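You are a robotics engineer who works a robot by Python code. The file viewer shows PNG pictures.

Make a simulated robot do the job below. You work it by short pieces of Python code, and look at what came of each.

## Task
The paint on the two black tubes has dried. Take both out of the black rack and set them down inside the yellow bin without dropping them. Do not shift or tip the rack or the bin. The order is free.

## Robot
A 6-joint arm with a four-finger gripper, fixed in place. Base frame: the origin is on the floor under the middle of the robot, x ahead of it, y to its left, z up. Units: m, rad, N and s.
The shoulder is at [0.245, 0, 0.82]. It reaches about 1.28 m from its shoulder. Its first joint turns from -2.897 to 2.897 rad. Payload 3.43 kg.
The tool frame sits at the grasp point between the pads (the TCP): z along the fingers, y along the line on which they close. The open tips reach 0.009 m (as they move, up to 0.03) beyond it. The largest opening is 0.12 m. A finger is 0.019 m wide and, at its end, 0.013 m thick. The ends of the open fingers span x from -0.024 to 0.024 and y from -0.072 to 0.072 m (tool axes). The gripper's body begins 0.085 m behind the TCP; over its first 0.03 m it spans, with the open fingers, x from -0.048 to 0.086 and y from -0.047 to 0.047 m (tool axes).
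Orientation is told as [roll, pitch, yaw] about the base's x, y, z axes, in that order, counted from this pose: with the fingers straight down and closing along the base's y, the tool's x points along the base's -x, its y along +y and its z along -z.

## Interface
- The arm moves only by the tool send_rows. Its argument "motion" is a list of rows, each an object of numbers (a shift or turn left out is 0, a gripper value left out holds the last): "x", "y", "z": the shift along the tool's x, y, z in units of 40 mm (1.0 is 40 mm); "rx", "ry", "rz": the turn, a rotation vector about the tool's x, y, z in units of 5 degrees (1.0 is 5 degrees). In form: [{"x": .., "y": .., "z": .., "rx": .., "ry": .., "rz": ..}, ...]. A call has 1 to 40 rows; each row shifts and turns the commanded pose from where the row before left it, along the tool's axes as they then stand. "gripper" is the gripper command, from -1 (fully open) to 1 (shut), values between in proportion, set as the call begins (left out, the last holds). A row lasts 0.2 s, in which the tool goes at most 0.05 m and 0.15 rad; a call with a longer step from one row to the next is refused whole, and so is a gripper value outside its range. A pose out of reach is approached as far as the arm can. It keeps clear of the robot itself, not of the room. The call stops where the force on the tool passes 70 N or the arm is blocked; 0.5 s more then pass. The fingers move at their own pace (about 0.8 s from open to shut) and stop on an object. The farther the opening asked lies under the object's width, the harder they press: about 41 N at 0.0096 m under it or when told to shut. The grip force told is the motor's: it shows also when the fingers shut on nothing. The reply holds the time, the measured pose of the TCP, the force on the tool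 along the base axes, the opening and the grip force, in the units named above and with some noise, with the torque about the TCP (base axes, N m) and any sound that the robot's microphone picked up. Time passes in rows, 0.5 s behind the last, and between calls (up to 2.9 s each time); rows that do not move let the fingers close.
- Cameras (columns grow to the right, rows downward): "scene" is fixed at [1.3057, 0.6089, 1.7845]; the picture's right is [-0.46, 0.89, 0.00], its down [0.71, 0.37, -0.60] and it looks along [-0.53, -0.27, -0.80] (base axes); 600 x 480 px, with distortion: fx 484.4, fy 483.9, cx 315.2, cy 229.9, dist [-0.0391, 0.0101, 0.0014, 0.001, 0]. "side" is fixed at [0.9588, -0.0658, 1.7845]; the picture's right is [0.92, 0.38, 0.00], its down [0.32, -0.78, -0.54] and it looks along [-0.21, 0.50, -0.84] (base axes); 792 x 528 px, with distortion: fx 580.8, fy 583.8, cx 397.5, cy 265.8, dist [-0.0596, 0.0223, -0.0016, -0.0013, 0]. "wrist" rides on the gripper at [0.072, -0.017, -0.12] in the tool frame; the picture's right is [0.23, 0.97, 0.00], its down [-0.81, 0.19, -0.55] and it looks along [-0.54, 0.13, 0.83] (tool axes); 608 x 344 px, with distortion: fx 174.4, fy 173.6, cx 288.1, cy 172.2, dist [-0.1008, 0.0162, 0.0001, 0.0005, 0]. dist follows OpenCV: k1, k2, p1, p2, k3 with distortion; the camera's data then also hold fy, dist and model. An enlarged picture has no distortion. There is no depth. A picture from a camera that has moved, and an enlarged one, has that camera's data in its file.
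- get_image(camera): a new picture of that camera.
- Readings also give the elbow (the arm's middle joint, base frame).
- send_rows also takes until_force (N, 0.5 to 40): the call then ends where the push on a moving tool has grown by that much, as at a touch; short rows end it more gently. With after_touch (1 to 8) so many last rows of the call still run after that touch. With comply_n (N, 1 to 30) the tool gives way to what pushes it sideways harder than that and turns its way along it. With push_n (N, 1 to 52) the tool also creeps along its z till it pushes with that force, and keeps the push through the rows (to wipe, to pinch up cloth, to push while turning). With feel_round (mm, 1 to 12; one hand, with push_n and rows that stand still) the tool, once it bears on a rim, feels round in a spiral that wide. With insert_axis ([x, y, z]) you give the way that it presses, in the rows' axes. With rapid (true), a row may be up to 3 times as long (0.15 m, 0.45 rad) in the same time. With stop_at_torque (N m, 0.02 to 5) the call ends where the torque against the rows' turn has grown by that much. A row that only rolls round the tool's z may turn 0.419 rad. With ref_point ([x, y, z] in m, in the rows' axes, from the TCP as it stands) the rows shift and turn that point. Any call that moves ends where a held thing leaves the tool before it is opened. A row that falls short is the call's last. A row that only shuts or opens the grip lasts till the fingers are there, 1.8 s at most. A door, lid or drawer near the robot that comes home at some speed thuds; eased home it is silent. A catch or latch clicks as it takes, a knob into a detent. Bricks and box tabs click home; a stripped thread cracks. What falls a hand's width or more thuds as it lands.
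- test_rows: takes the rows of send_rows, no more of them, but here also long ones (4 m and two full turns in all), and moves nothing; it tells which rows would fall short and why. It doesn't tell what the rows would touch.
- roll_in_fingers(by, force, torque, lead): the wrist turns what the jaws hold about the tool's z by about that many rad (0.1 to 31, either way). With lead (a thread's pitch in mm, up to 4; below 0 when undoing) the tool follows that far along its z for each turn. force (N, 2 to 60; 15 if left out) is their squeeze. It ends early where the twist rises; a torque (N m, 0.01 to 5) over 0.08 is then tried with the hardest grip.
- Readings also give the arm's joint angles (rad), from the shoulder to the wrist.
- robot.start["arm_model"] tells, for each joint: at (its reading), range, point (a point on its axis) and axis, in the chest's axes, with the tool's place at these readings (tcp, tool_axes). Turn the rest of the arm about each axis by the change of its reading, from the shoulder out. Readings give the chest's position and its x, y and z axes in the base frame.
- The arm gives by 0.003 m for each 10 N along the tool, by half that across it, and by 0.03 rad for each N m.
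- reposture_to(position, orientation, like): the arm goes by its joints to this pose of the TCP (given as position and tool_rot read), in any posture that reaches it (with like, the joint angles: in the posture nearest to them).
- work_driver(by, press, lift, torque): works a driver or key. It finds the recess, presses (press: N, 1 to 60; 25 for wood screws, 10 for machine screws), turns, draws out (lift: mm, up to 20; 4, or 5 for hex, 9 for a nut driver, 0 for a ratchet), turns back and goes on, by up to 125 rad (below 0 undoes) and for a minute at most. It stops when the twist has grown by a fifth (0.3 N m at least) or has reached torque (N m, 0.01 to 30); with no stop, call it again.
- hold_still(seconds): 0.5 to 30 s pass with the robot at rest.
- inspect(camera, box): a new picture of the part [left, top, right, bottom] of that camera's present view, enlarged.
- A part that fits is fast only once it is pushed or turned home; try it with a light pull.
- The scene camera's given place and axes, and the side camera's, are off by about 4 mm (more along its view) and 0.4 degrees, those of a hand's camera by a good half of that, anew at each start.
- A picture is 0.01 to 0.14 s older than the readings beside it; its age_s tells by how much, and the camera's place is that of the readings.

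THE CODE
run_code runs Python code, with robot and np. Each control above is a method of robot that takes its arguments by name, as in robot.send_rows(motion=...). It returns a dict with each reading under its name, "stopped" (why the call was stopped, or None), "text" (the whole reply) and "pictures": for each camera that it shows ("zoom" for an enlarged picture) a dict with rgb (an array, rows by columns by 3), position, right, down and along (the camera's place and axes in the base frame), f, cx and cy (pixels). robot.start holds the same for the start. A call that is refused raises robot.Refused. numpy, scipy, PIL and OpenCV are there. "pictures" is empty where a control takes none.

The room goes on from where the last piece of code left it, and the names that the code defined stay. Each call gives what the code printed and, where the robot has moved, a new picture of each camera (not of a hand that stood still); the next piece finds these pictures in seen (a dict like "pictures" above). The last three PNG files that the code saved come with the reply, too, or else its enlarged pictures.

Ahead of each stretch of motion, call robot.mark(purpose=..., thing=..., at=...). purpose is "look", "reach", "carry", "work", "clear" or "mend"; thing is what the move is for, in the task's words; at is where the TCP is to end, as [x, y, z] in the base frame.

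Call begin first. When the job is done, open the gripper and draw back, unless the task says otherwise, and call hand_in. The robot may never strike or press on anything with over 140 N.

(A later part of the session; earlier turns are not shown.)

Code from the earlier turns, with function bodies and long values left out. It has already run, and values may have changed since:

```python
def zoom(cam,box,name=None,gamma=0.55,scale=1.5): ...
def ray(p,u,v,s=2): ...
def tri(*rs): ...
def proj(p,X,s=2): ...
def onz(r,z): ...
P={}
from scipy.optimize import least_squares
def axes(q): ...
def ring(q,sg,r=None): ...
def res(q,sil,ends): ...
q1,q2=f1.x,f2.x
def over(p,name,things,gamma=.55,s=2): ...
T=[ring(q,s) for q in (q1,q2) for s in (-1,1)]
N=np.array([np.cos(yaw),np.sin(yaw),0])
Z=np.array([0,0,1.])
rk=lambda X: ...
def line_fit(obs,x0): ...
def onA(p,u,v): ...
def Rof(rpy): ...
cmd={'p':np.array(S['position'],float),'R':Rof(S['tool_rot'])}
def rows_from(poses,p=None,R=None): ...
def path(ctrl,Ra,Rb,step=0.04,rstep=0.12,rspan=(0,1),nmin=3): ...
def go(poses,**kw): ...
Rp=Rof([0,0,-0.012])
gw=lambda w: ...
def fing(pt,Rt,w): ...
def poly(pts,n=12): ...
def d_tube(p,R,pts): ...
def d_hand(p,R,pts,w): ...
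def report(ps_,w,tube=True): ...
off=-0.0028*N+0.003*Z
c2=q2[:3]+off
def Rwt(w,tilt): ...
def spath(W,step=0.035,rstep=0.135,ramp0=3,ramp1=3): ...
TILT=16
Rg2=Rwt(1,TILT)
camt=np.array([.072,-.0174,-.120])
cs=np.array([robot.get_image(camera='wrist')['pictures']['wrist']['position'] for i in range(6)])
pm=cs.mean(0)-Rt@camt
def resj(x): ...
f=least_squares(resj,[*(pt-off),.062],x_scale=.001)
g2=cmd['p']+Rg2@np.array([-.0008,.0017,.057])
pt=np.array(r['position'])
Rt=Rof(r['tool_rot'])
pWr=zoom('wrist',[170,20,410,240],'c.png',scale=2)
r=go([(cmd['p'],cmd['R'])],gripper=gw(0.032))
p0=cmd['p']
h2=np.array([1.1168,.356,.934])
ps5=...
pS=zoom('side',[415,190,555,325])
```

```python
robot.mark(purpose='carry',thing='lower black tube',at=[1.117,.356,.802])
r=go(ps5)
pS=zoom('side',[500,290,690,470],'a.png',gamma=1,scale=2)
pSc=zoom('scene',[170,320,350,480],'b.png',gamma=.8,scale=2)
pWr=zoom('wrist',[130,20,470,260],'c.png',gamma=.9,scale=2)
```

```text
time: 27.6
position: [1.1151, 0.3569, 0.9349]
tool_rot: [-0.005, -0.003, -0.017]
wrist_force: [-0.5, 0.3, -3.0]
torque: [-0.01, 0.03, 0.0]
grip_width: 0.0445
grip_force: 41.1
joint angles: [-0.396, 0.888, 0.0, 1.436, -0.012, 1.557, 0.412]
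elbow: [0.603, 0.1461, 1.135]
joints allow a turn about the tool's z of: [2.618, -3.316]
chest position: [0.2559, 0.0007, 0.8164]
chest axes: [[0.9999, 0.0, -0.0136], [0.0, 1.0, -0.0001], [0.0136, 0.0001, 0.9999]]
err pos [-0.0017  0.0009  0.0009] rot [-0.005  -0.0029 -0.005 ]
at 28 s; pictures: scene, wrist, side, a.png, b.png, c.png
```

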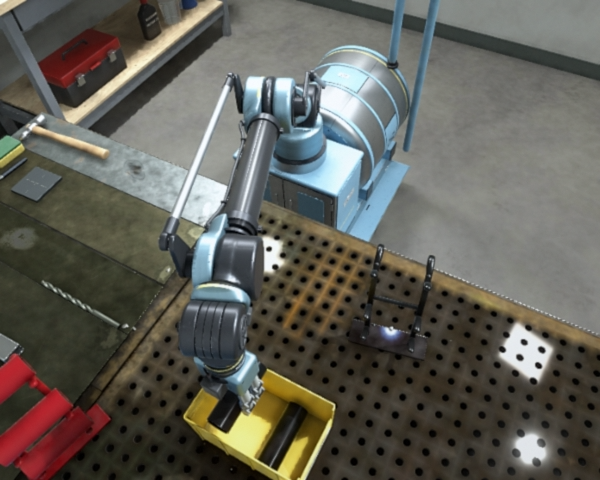

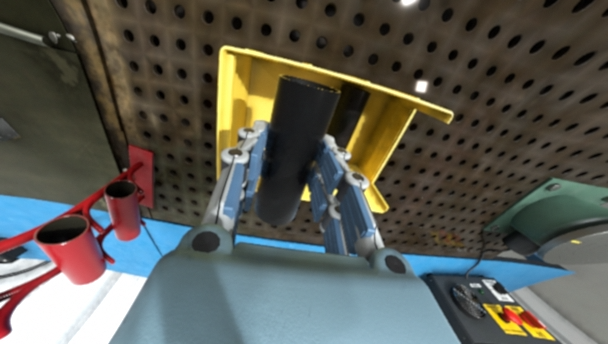

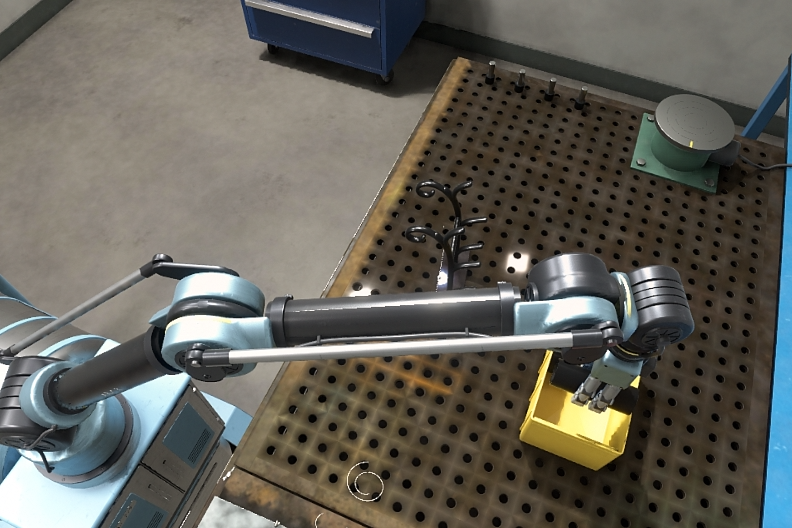

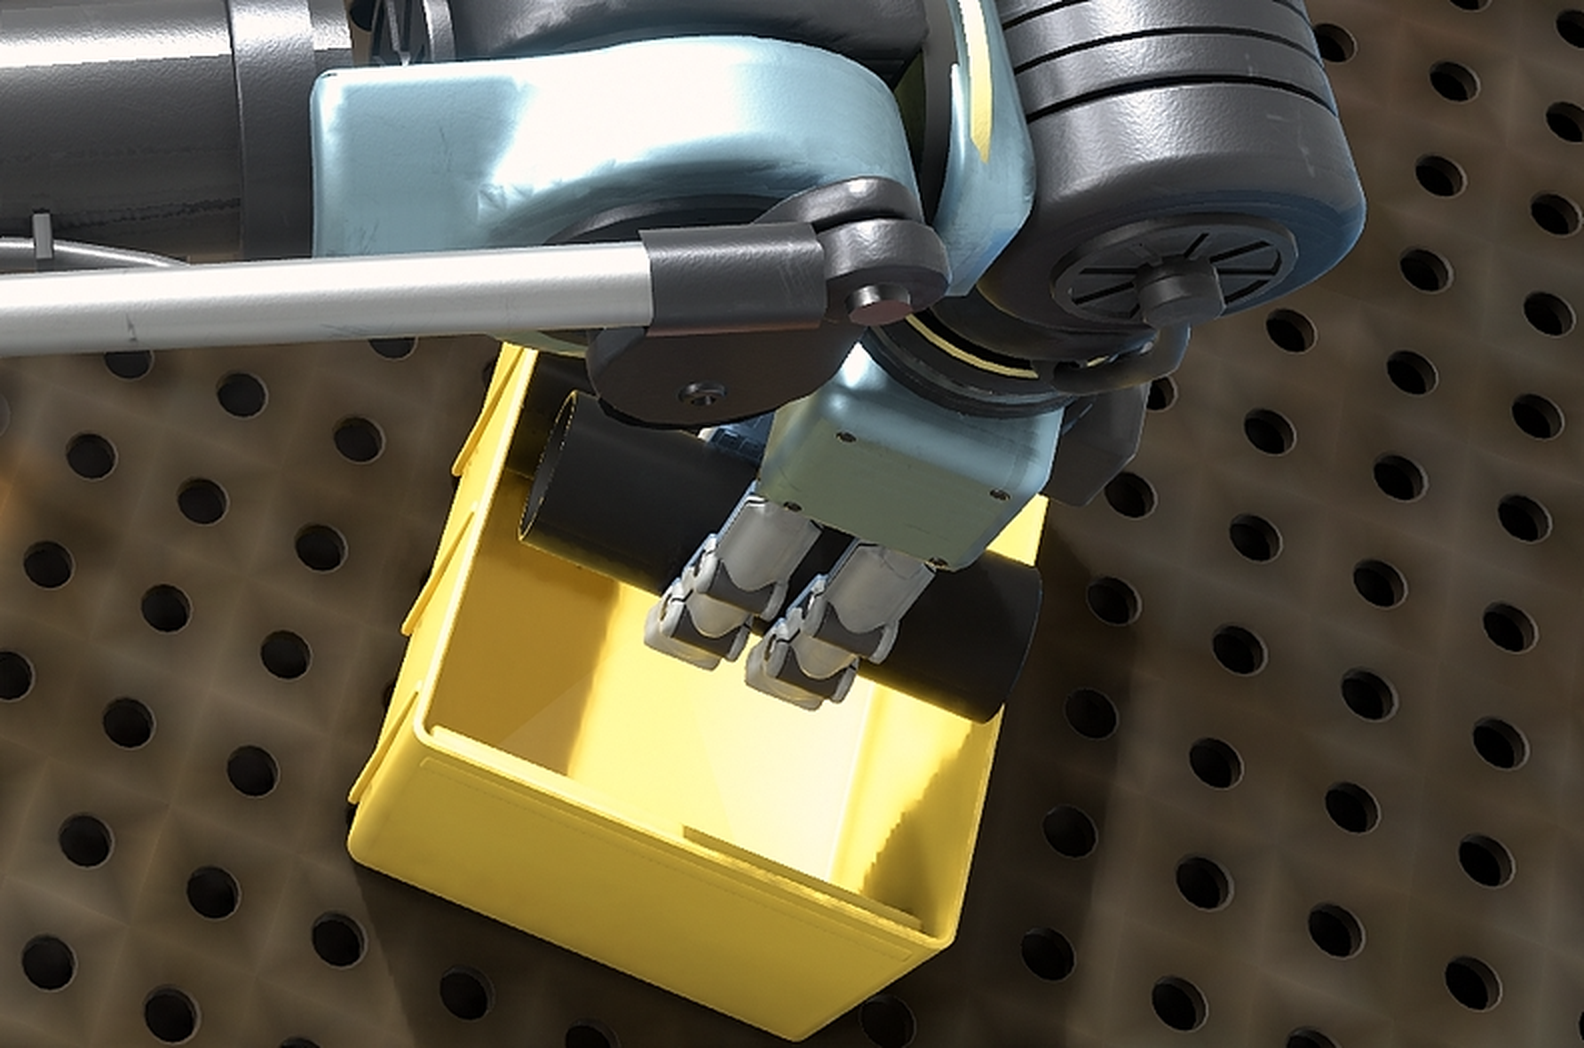

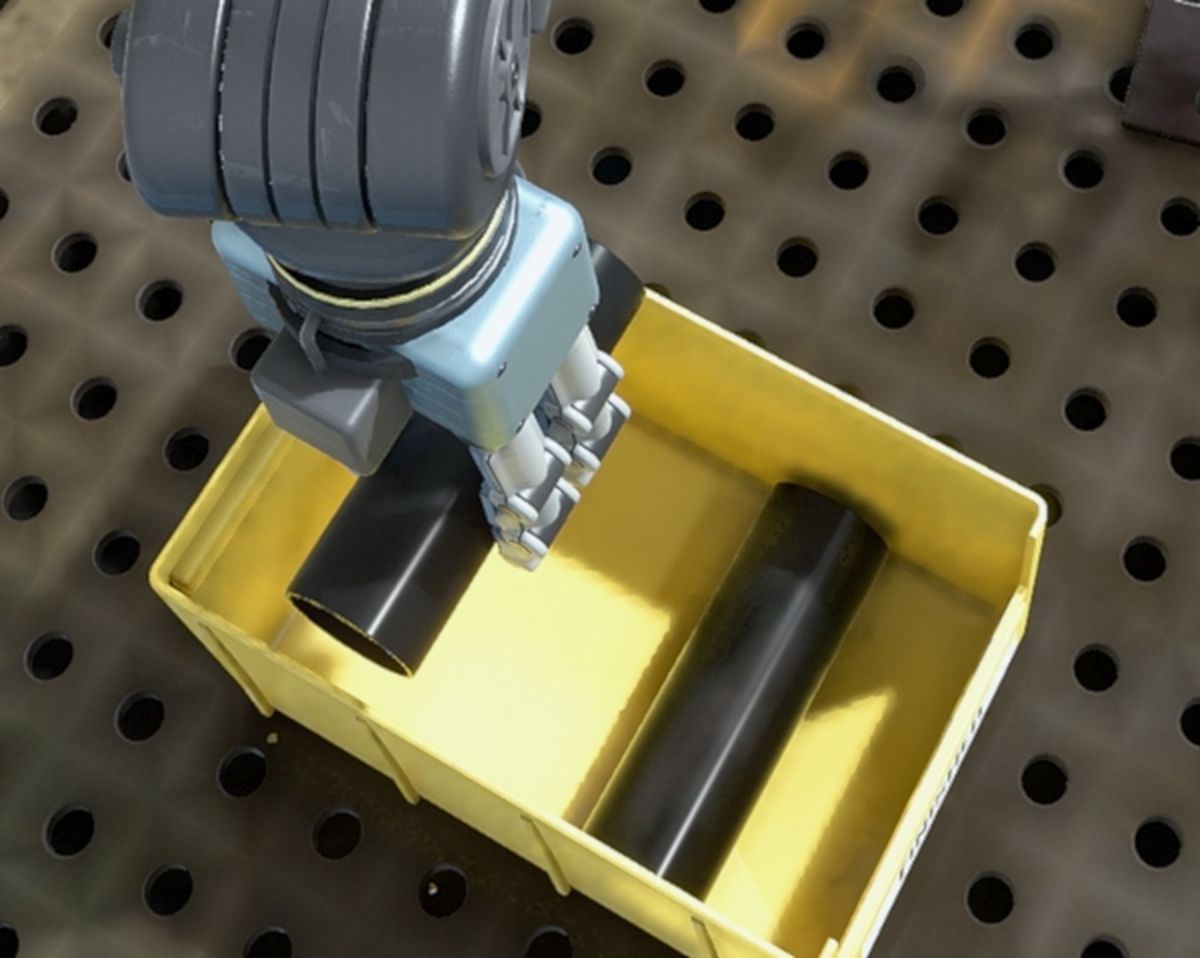

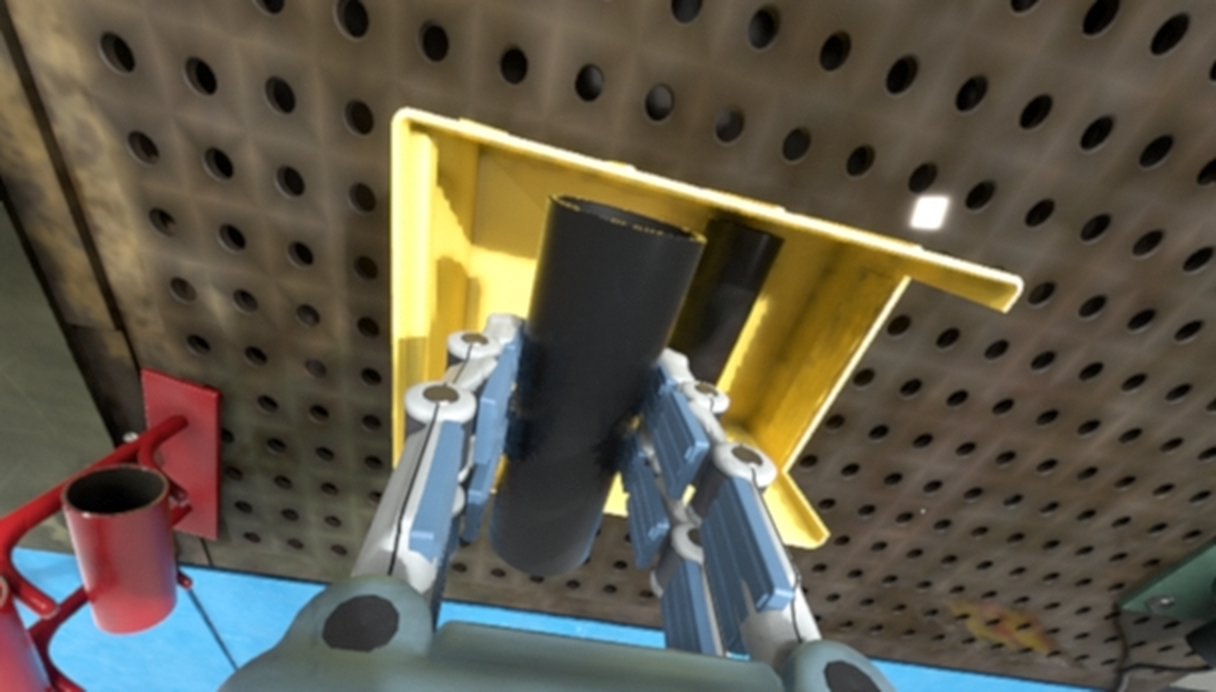

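```python
sil=[(pS,585,393),(pS,530,546),(pS,655,595),(pS,865,680),(pS,970,720),(pS,1020,561),(pSc,296,580),(pSc,352,486),(pSc,420,664),(pSc,485,558),(pSc,630,321)]
en=[(pS,519,525,1),(pS,535,478,1),(pS,562,409,1),(pS,1041,590,-1),(pS,1028,650,-1),(pS,999,708,-1),(pSc,628,264,1),(pSc,600,243,1),(pSc,350,647,-1),(pSc,355,624,-1),(pSc,310,619,-1)]
f=least_squares(res,[1.12,.356,.92,np.pi/2,0,.0223,.128],args=(sil,en),x_scale=[.01,.01,.01,.1,.1,.01,.01]);qh2=f.x
print(qh2,qh2[3]-np.pi/2,f.fun.round(1))
dx=1.1198-qh2[0];print('dx',dx)
assert abs(dx)<.003 and abs(qh2[1]-.357)<.004
p0=cmd['p'];l2=np.array([p0[0]+dx,.3565,.808])
ps6=path([p0,[l2[0],l2[1],.9],l2],cmd['R'],Rp,step=0.025)
r=go(ps6)
if not r['stopped'] and np.linalg.norm(np.array(r['wrist_force'])-[0,0,-2.5])<3:
    r=go([(l2-[0,0,.003*(i+1)],Rp) for i in range(6)],until_force=3)
pS=zoom('side',[500,290,690,470],'a.png',gamma=1,scale=2)
pSc=zoom('scene',[170,320,350,480],'b.png',gamma=.8,scale=2)
```

```text
[1.1195 0.3567 0.9159 1.5519 0.0107 0.0223 0.1286] -0.018867435316751502 [ 0.6  0.  -0.1  0.3 -0.1  0.5 -0.5  0.7 -0.3 -0.3 -0.3  0.5  0.1  0.2
  0.5  0.6  0.9  0.2  0.4  0.8  0.2  0.9]
dx 0.0003184745325026661
time: 29.9
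position: [1.1155, 0.3561, 0.8094]
tool_rot: [-0.005, -0.003, -0.019]
wrist_force: [-0.6, 0.0, -2.1]
torque: [-0.01, 0.01, -0.02]
grip_width: 0.0445
grip_force: 41.0
joint angles: [-0.396, 0.899, 0.0, 1.712, -0.012, 1.557, 0.414]
elbow: [0.6032, 0.1498, 1.1309]
joints allow a turn about the tool's z of: [2.618, -3.316]
chest position: [0.2559, 0.0007, 0.8164]
chest axes: [[0.9999, 0.0, -0.0136], [0.0, 1.0, -0.0001], [0.0136, 0.0001, 0.9999]]
err pos [-0.0016 -0.0004  0.0014] rot [-0.005  -0.0029 -0.007 ]
time: 31.4
position: [1.1153, 0.3555, 0.8032]
tool_rot: [-0.005, -0.005, -0.019]
wrist_force: [-1.1, 1.4, -0.9]
torque: [0.0, -0.08, 0.0]
grip_width: 0.0445
grip_force: 40.5
joint angles: [-0.394, 0.902, 0.0, 1.726, -0.012, 1.555, 0.412]
elbow: [0.6073, 0.1507, 1.1308]
joints allow a turn about the tool's z of: [2.618, -3.316]
chest position: [0.2559, 0.0006, 0.8164]
chest axes: [[0.9999, 0.0, -0.0135], [0.0, 1.0, -0.0001], [0.0135, 0.0001, 0.9999]]
stopped in row 5: the force on the tool changed by as much as was asked; the commanded pose now lies on the row's line, as far along as the tool got
err pos [-0.0018 -0.001   0.0132] rot [-0.0051 -0.0049 -0.007 ]
at 31 s; pictures: scene, wrist, side, a.png, b.png
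```

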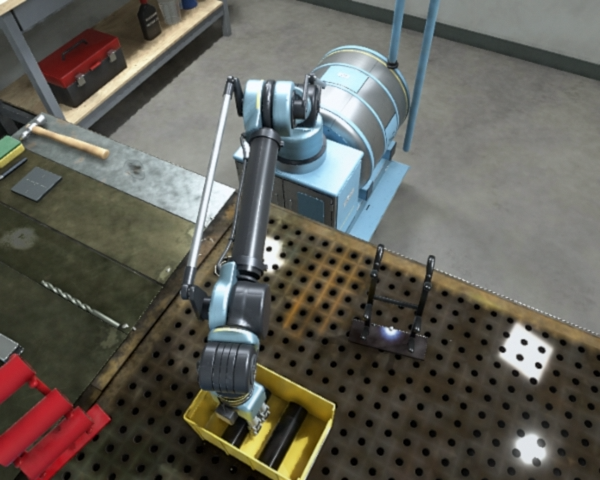

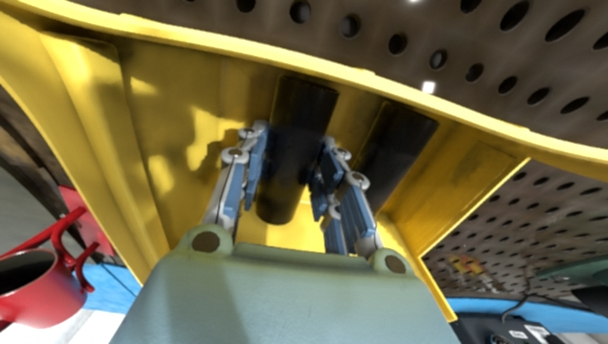

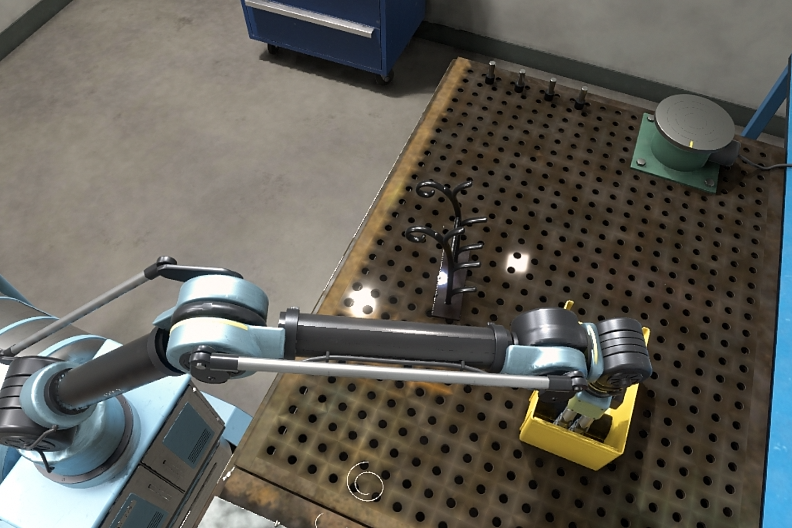

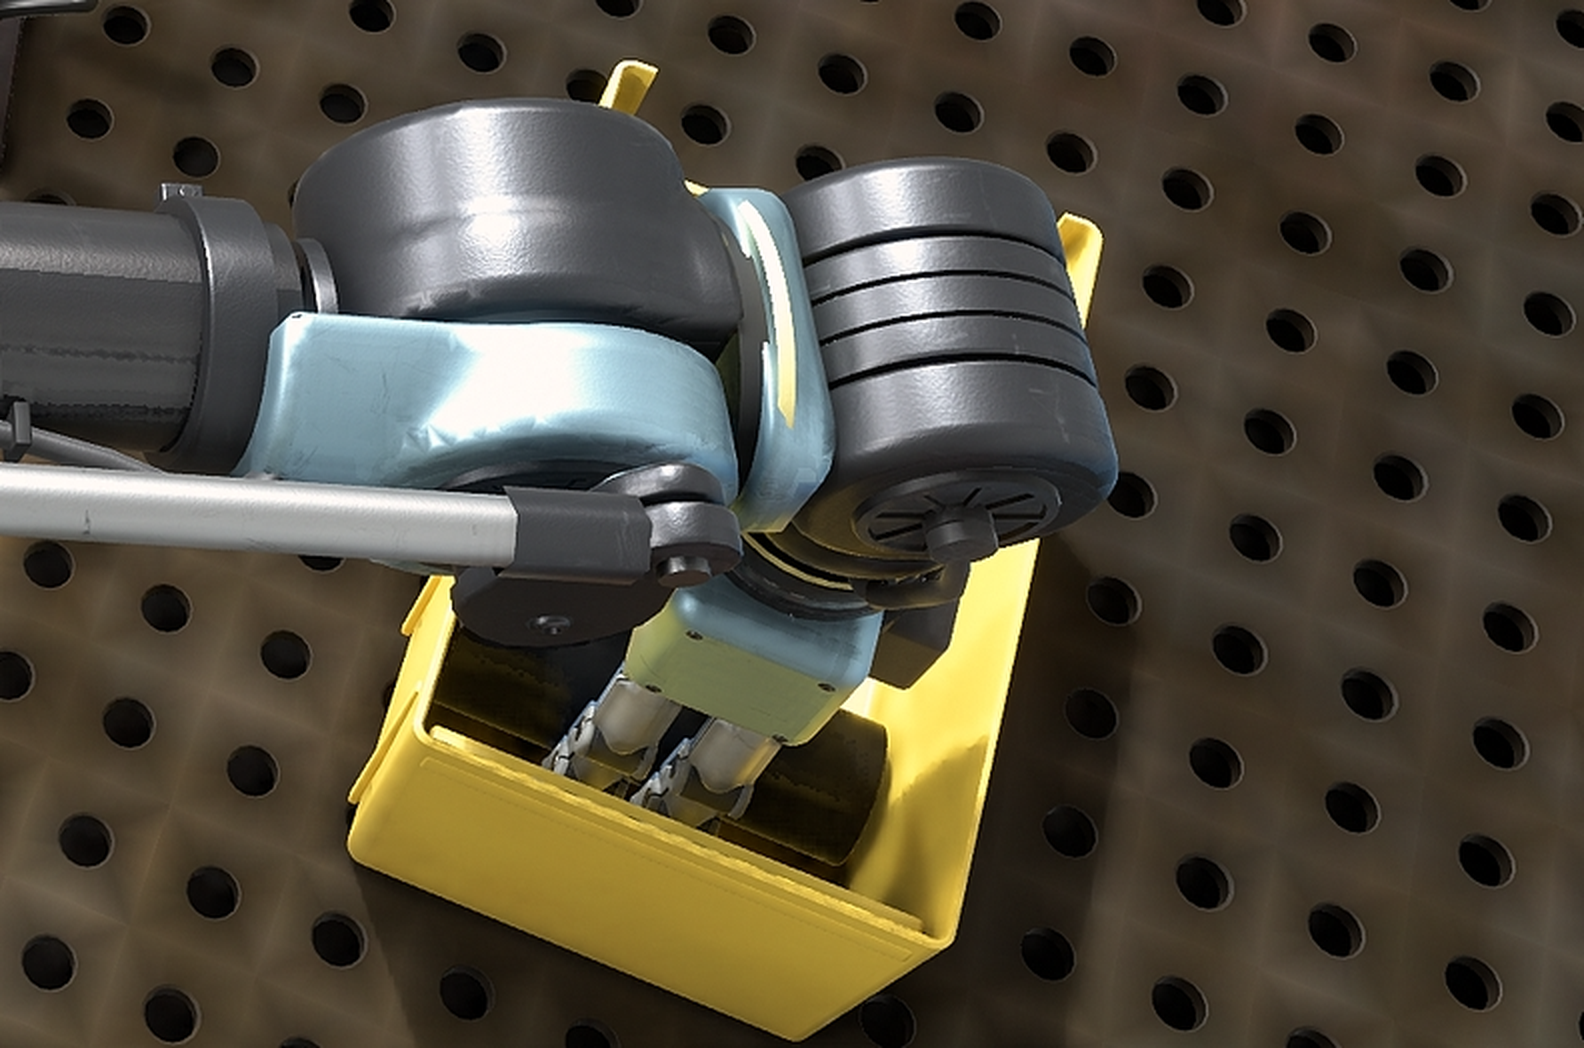

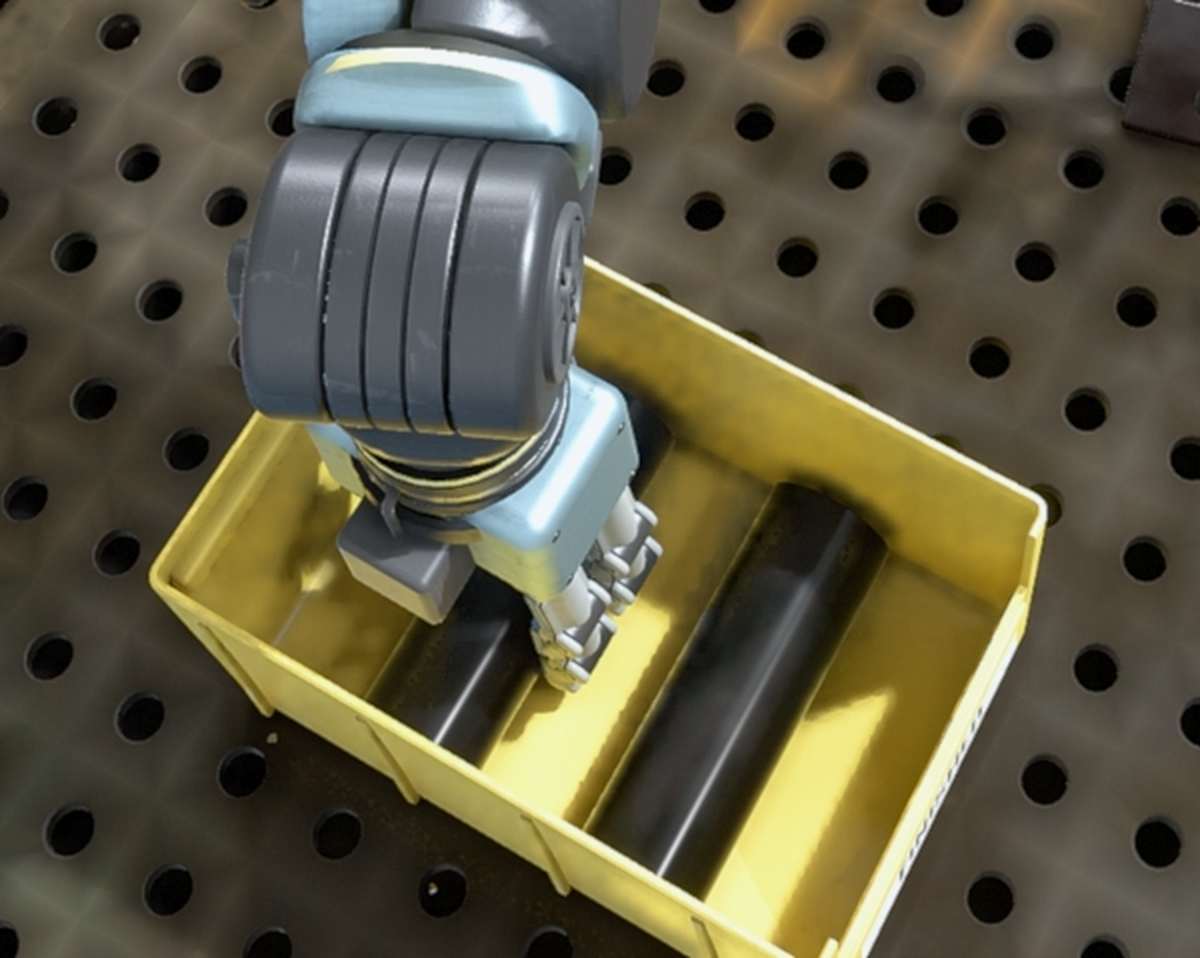

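```python
cmd['p']=np.array([l2[0],l2[1],.802])
endp=np.array([1.0,.30,1.05])
robot.mark(purpose='clear',thing='lower black tube',at=[float(c) for c in endp])
r=go([(cmd['p'],cmd['R'])],gripper=gw(0.058))
assert r['grip_width']>.054 and not r['stopped']
p0=cmd['p'];up=np.array([1.108,.357,.95])
r=go(path([p0,p0+[0,.002,.1],up],cmd['R'],Rp,step=.035))
assert not r['stopped']
r=go(path([up,up+[-.02,-.005,.06],endp],cmd['R'],Rp,step=.042),gripper=-1)
pB1=zoom('side',[500,290,690,470]);over(pB1,'a.png',[P[k] for k in P if k.startswith('bin')],gamma=1)
pB2=zoom('scene',[170,320,350,480]);over(pB2,'b.png',[P[k] for k in P if k.startswith('bin')],gamma=.8)
pR=zoom('scene',[335,230,465,370]);over(pR,'c.png',[P[k] for k in P if 'plate' in k or ' tip ' in k])
```

```text
time: 32.0
position: [1.116, 0.3567, 0.8017]
tool_rot: [-0.003, -0.002, -0.011]
wrist_force: [-0.4, 0.5, -0.2]
mean force: [-0.28, 0.09, -0.32]
torque: [0.0, 0.02, -0.04]
grip_width: 0.0579
grip_force: 0.0
joint angles: [-0.394, 0.904, 0.0, 1.724, -0.007, 1.557, 0.407]
elbow: [0.6069, 0.1511, 1.1252]
joints allow a turn about the tool's z of: [2.618, -3.316]
chest position: [0.2558, 0.0006, 0.8164]
chest axes: [[0.9999, 0.0, -0.0135], [0.0, 1.0, -0.0001], [0.0135, 0.0001, 0.9999]]
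err pos [-0.0011  0.0002 -0.0003] rot [-0.003 -0.002  0.001]
time: 34.0
position: [1.1052, 0.3565, 0.951]
tool_rot: [-0.003, -0.002, -0.011]
wrist_force: [0.2, 0.6, -0.2]
torque: [-0.03, -0.01, -0.01]
grip_width: 0.0579
grip_force: 0.0
joint angles: [-0.401, 0.869, 0.0, 1.419, -0.009, 1.557, 0.414]
elbow: [0.5973, 0.1462, 1.1437]
joints allow a turn about the tool's z of: [2.443, -3.316]
chest position: [0.2558, 0.0006, 0.8164]
chest axes: [[0.9999, 0.0, -0.0135], [0.0, 1.0, -0.0001], [0.0135, 0.0001, 0.9999]]
err pos [-0.0028 -0.0005  0.001 ] rot [-0.003 -0.002  0.001]
time: 35.7
position: [0.9981, 0.3014, 1.05]
tool_rot: [-0.003, 0.0, -0.011]
wrist_force: [-0.1, -0.2, -0.3]
torque: [0.02, 0.01, 0.0]
grip_width: 0.1198
grip_force: 0.0
joint angles: [-0.389, 0.541, 0.0, 1.436, -0.007, 1.559, 0.401]
elbow: [0.4824, 0.0973, 1.2495]
joints allow a turn about the tool's z of: [2.618, -3.316]
chest position: [0.2559, 0.0007, 0.8164]
chest axes: [[0.9999, 0.0, -0.0136], [0.0, 1.0, -0.0001], [0.0136, 0.0001, 0.9999]]
err pos [-0.0019  0.0014  0.    ] rot [-0.003  0.     0.001]
at 36 s; pictures: scene, wrist, side, a.png, b.png, c.png
```

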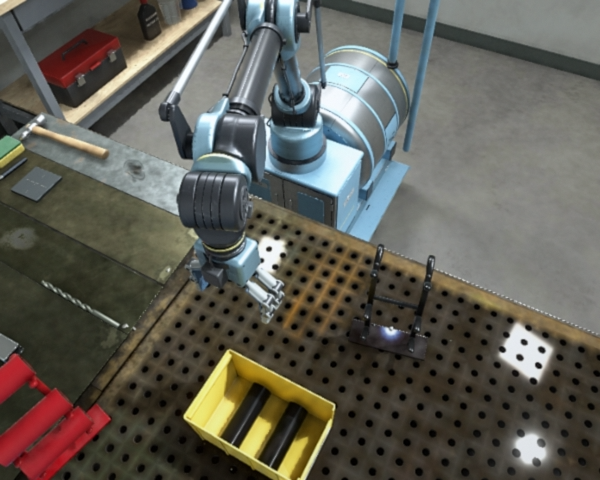

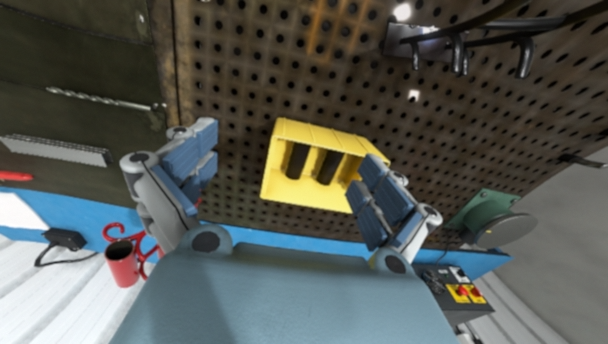

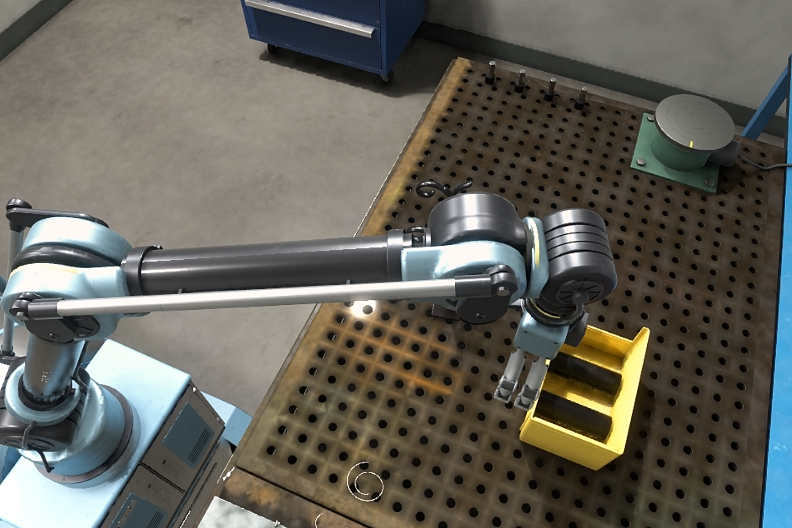

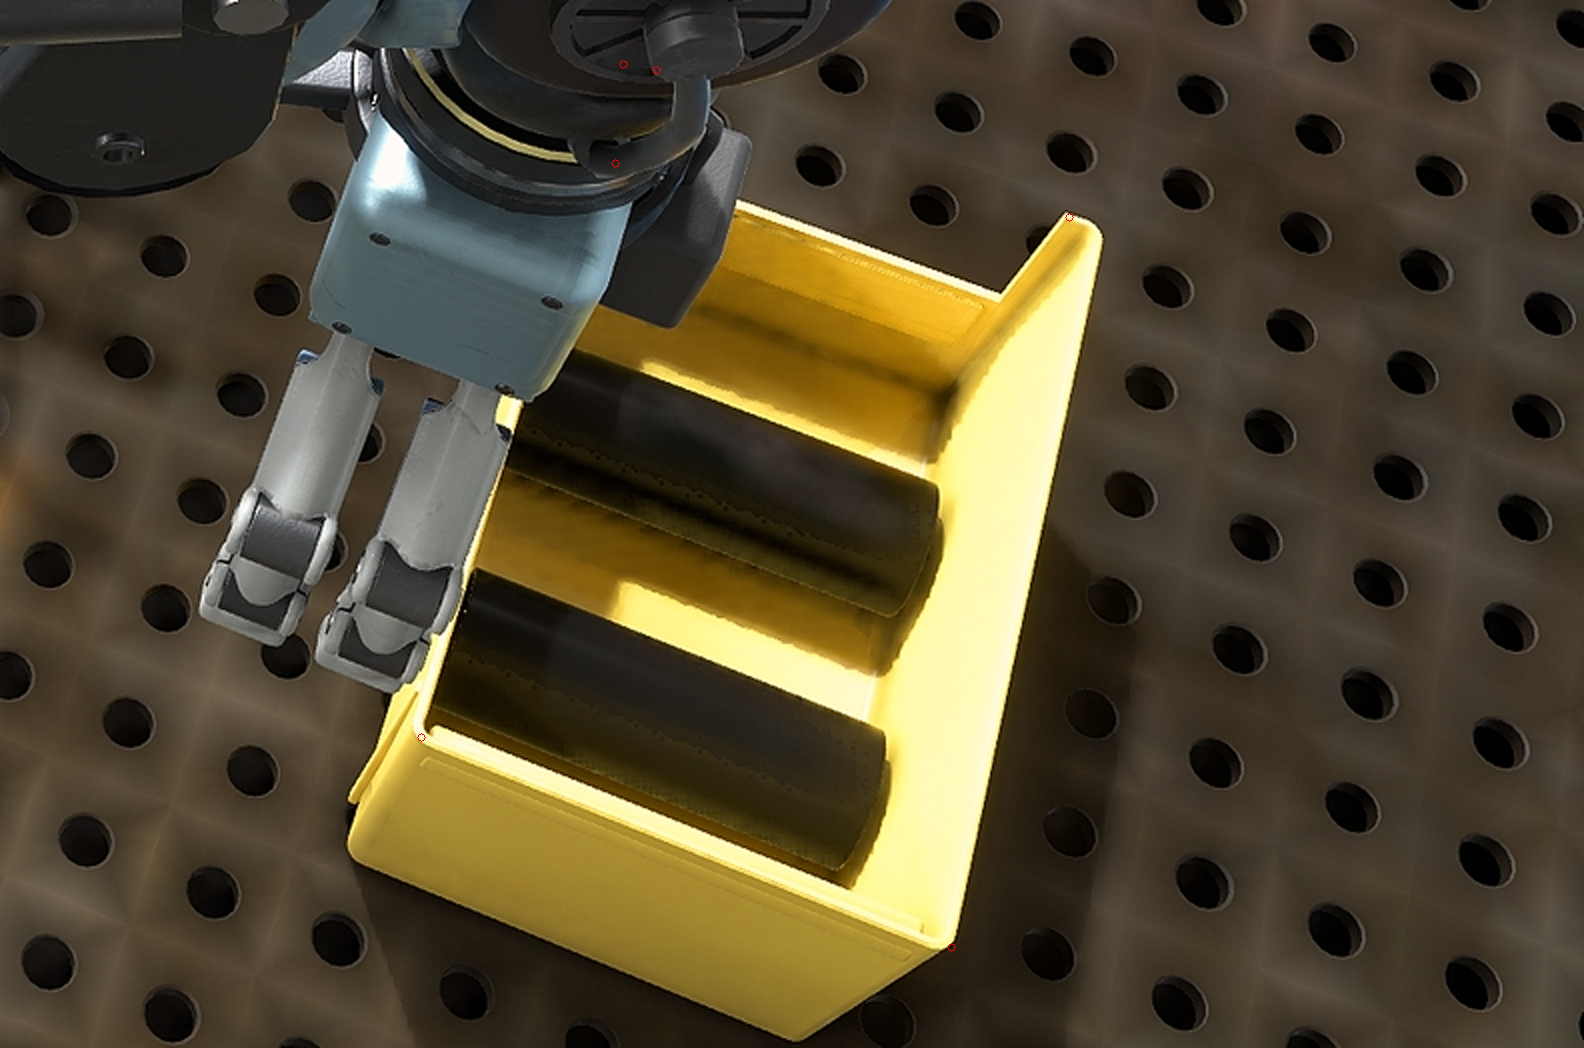

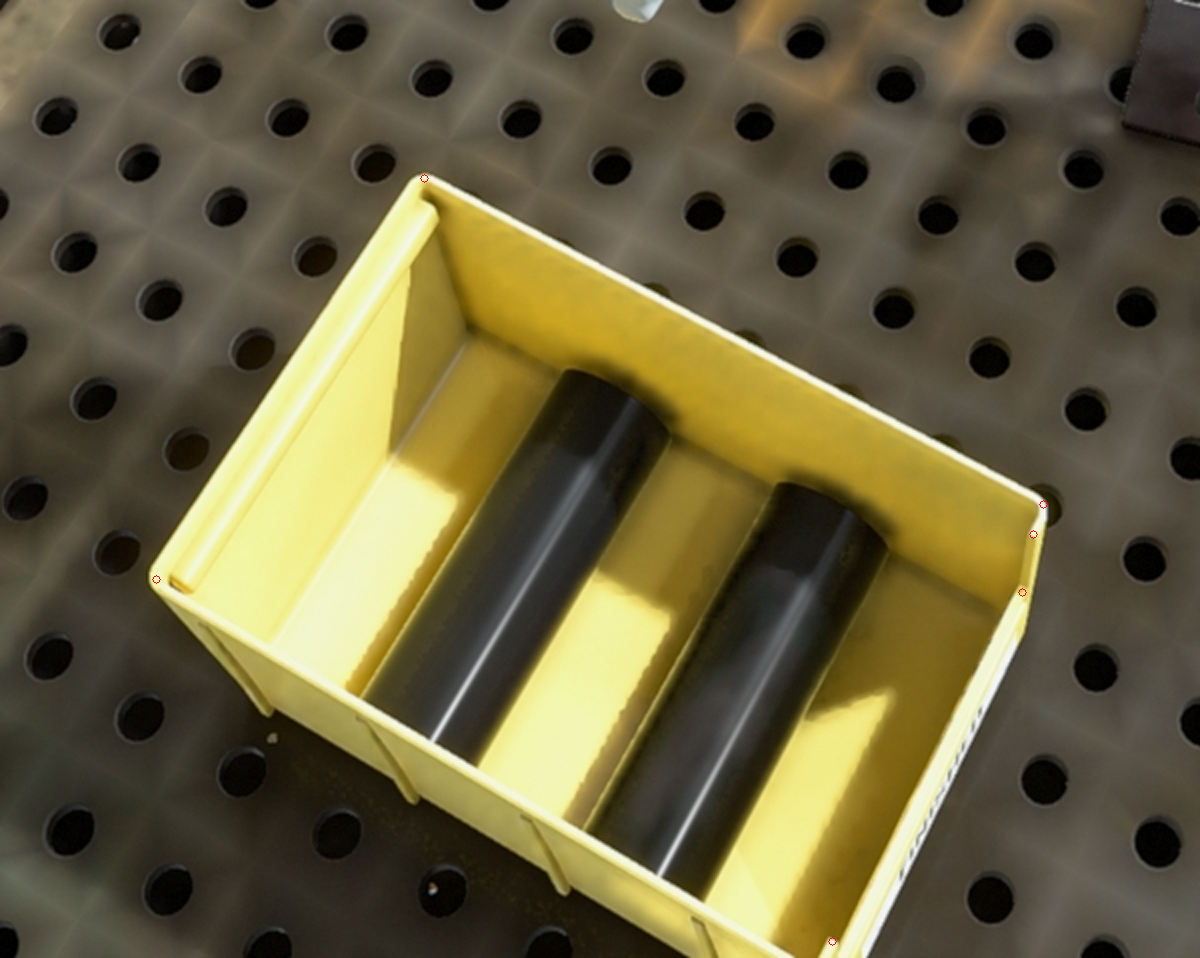

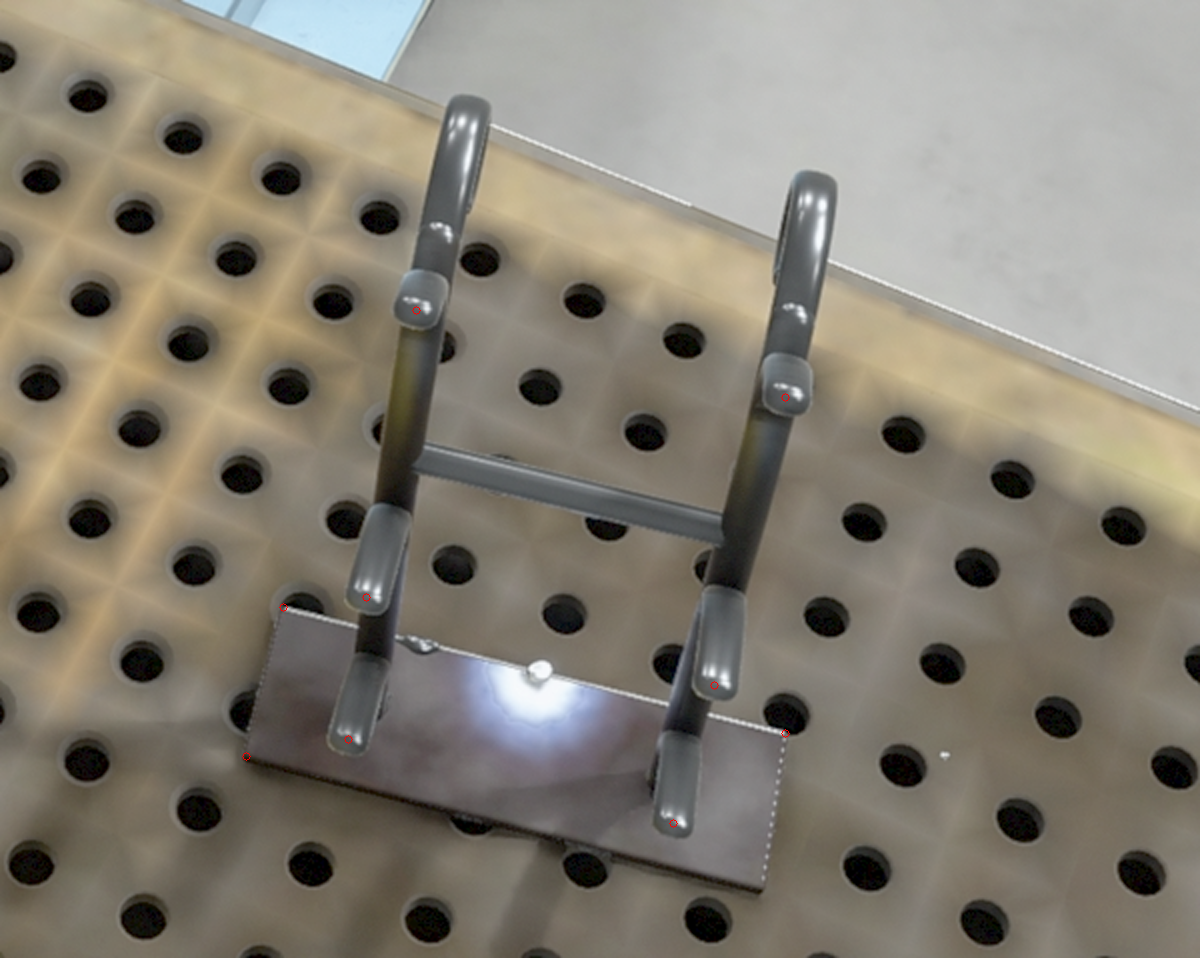

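Request:
hand_in()

```text
Handed in.
```

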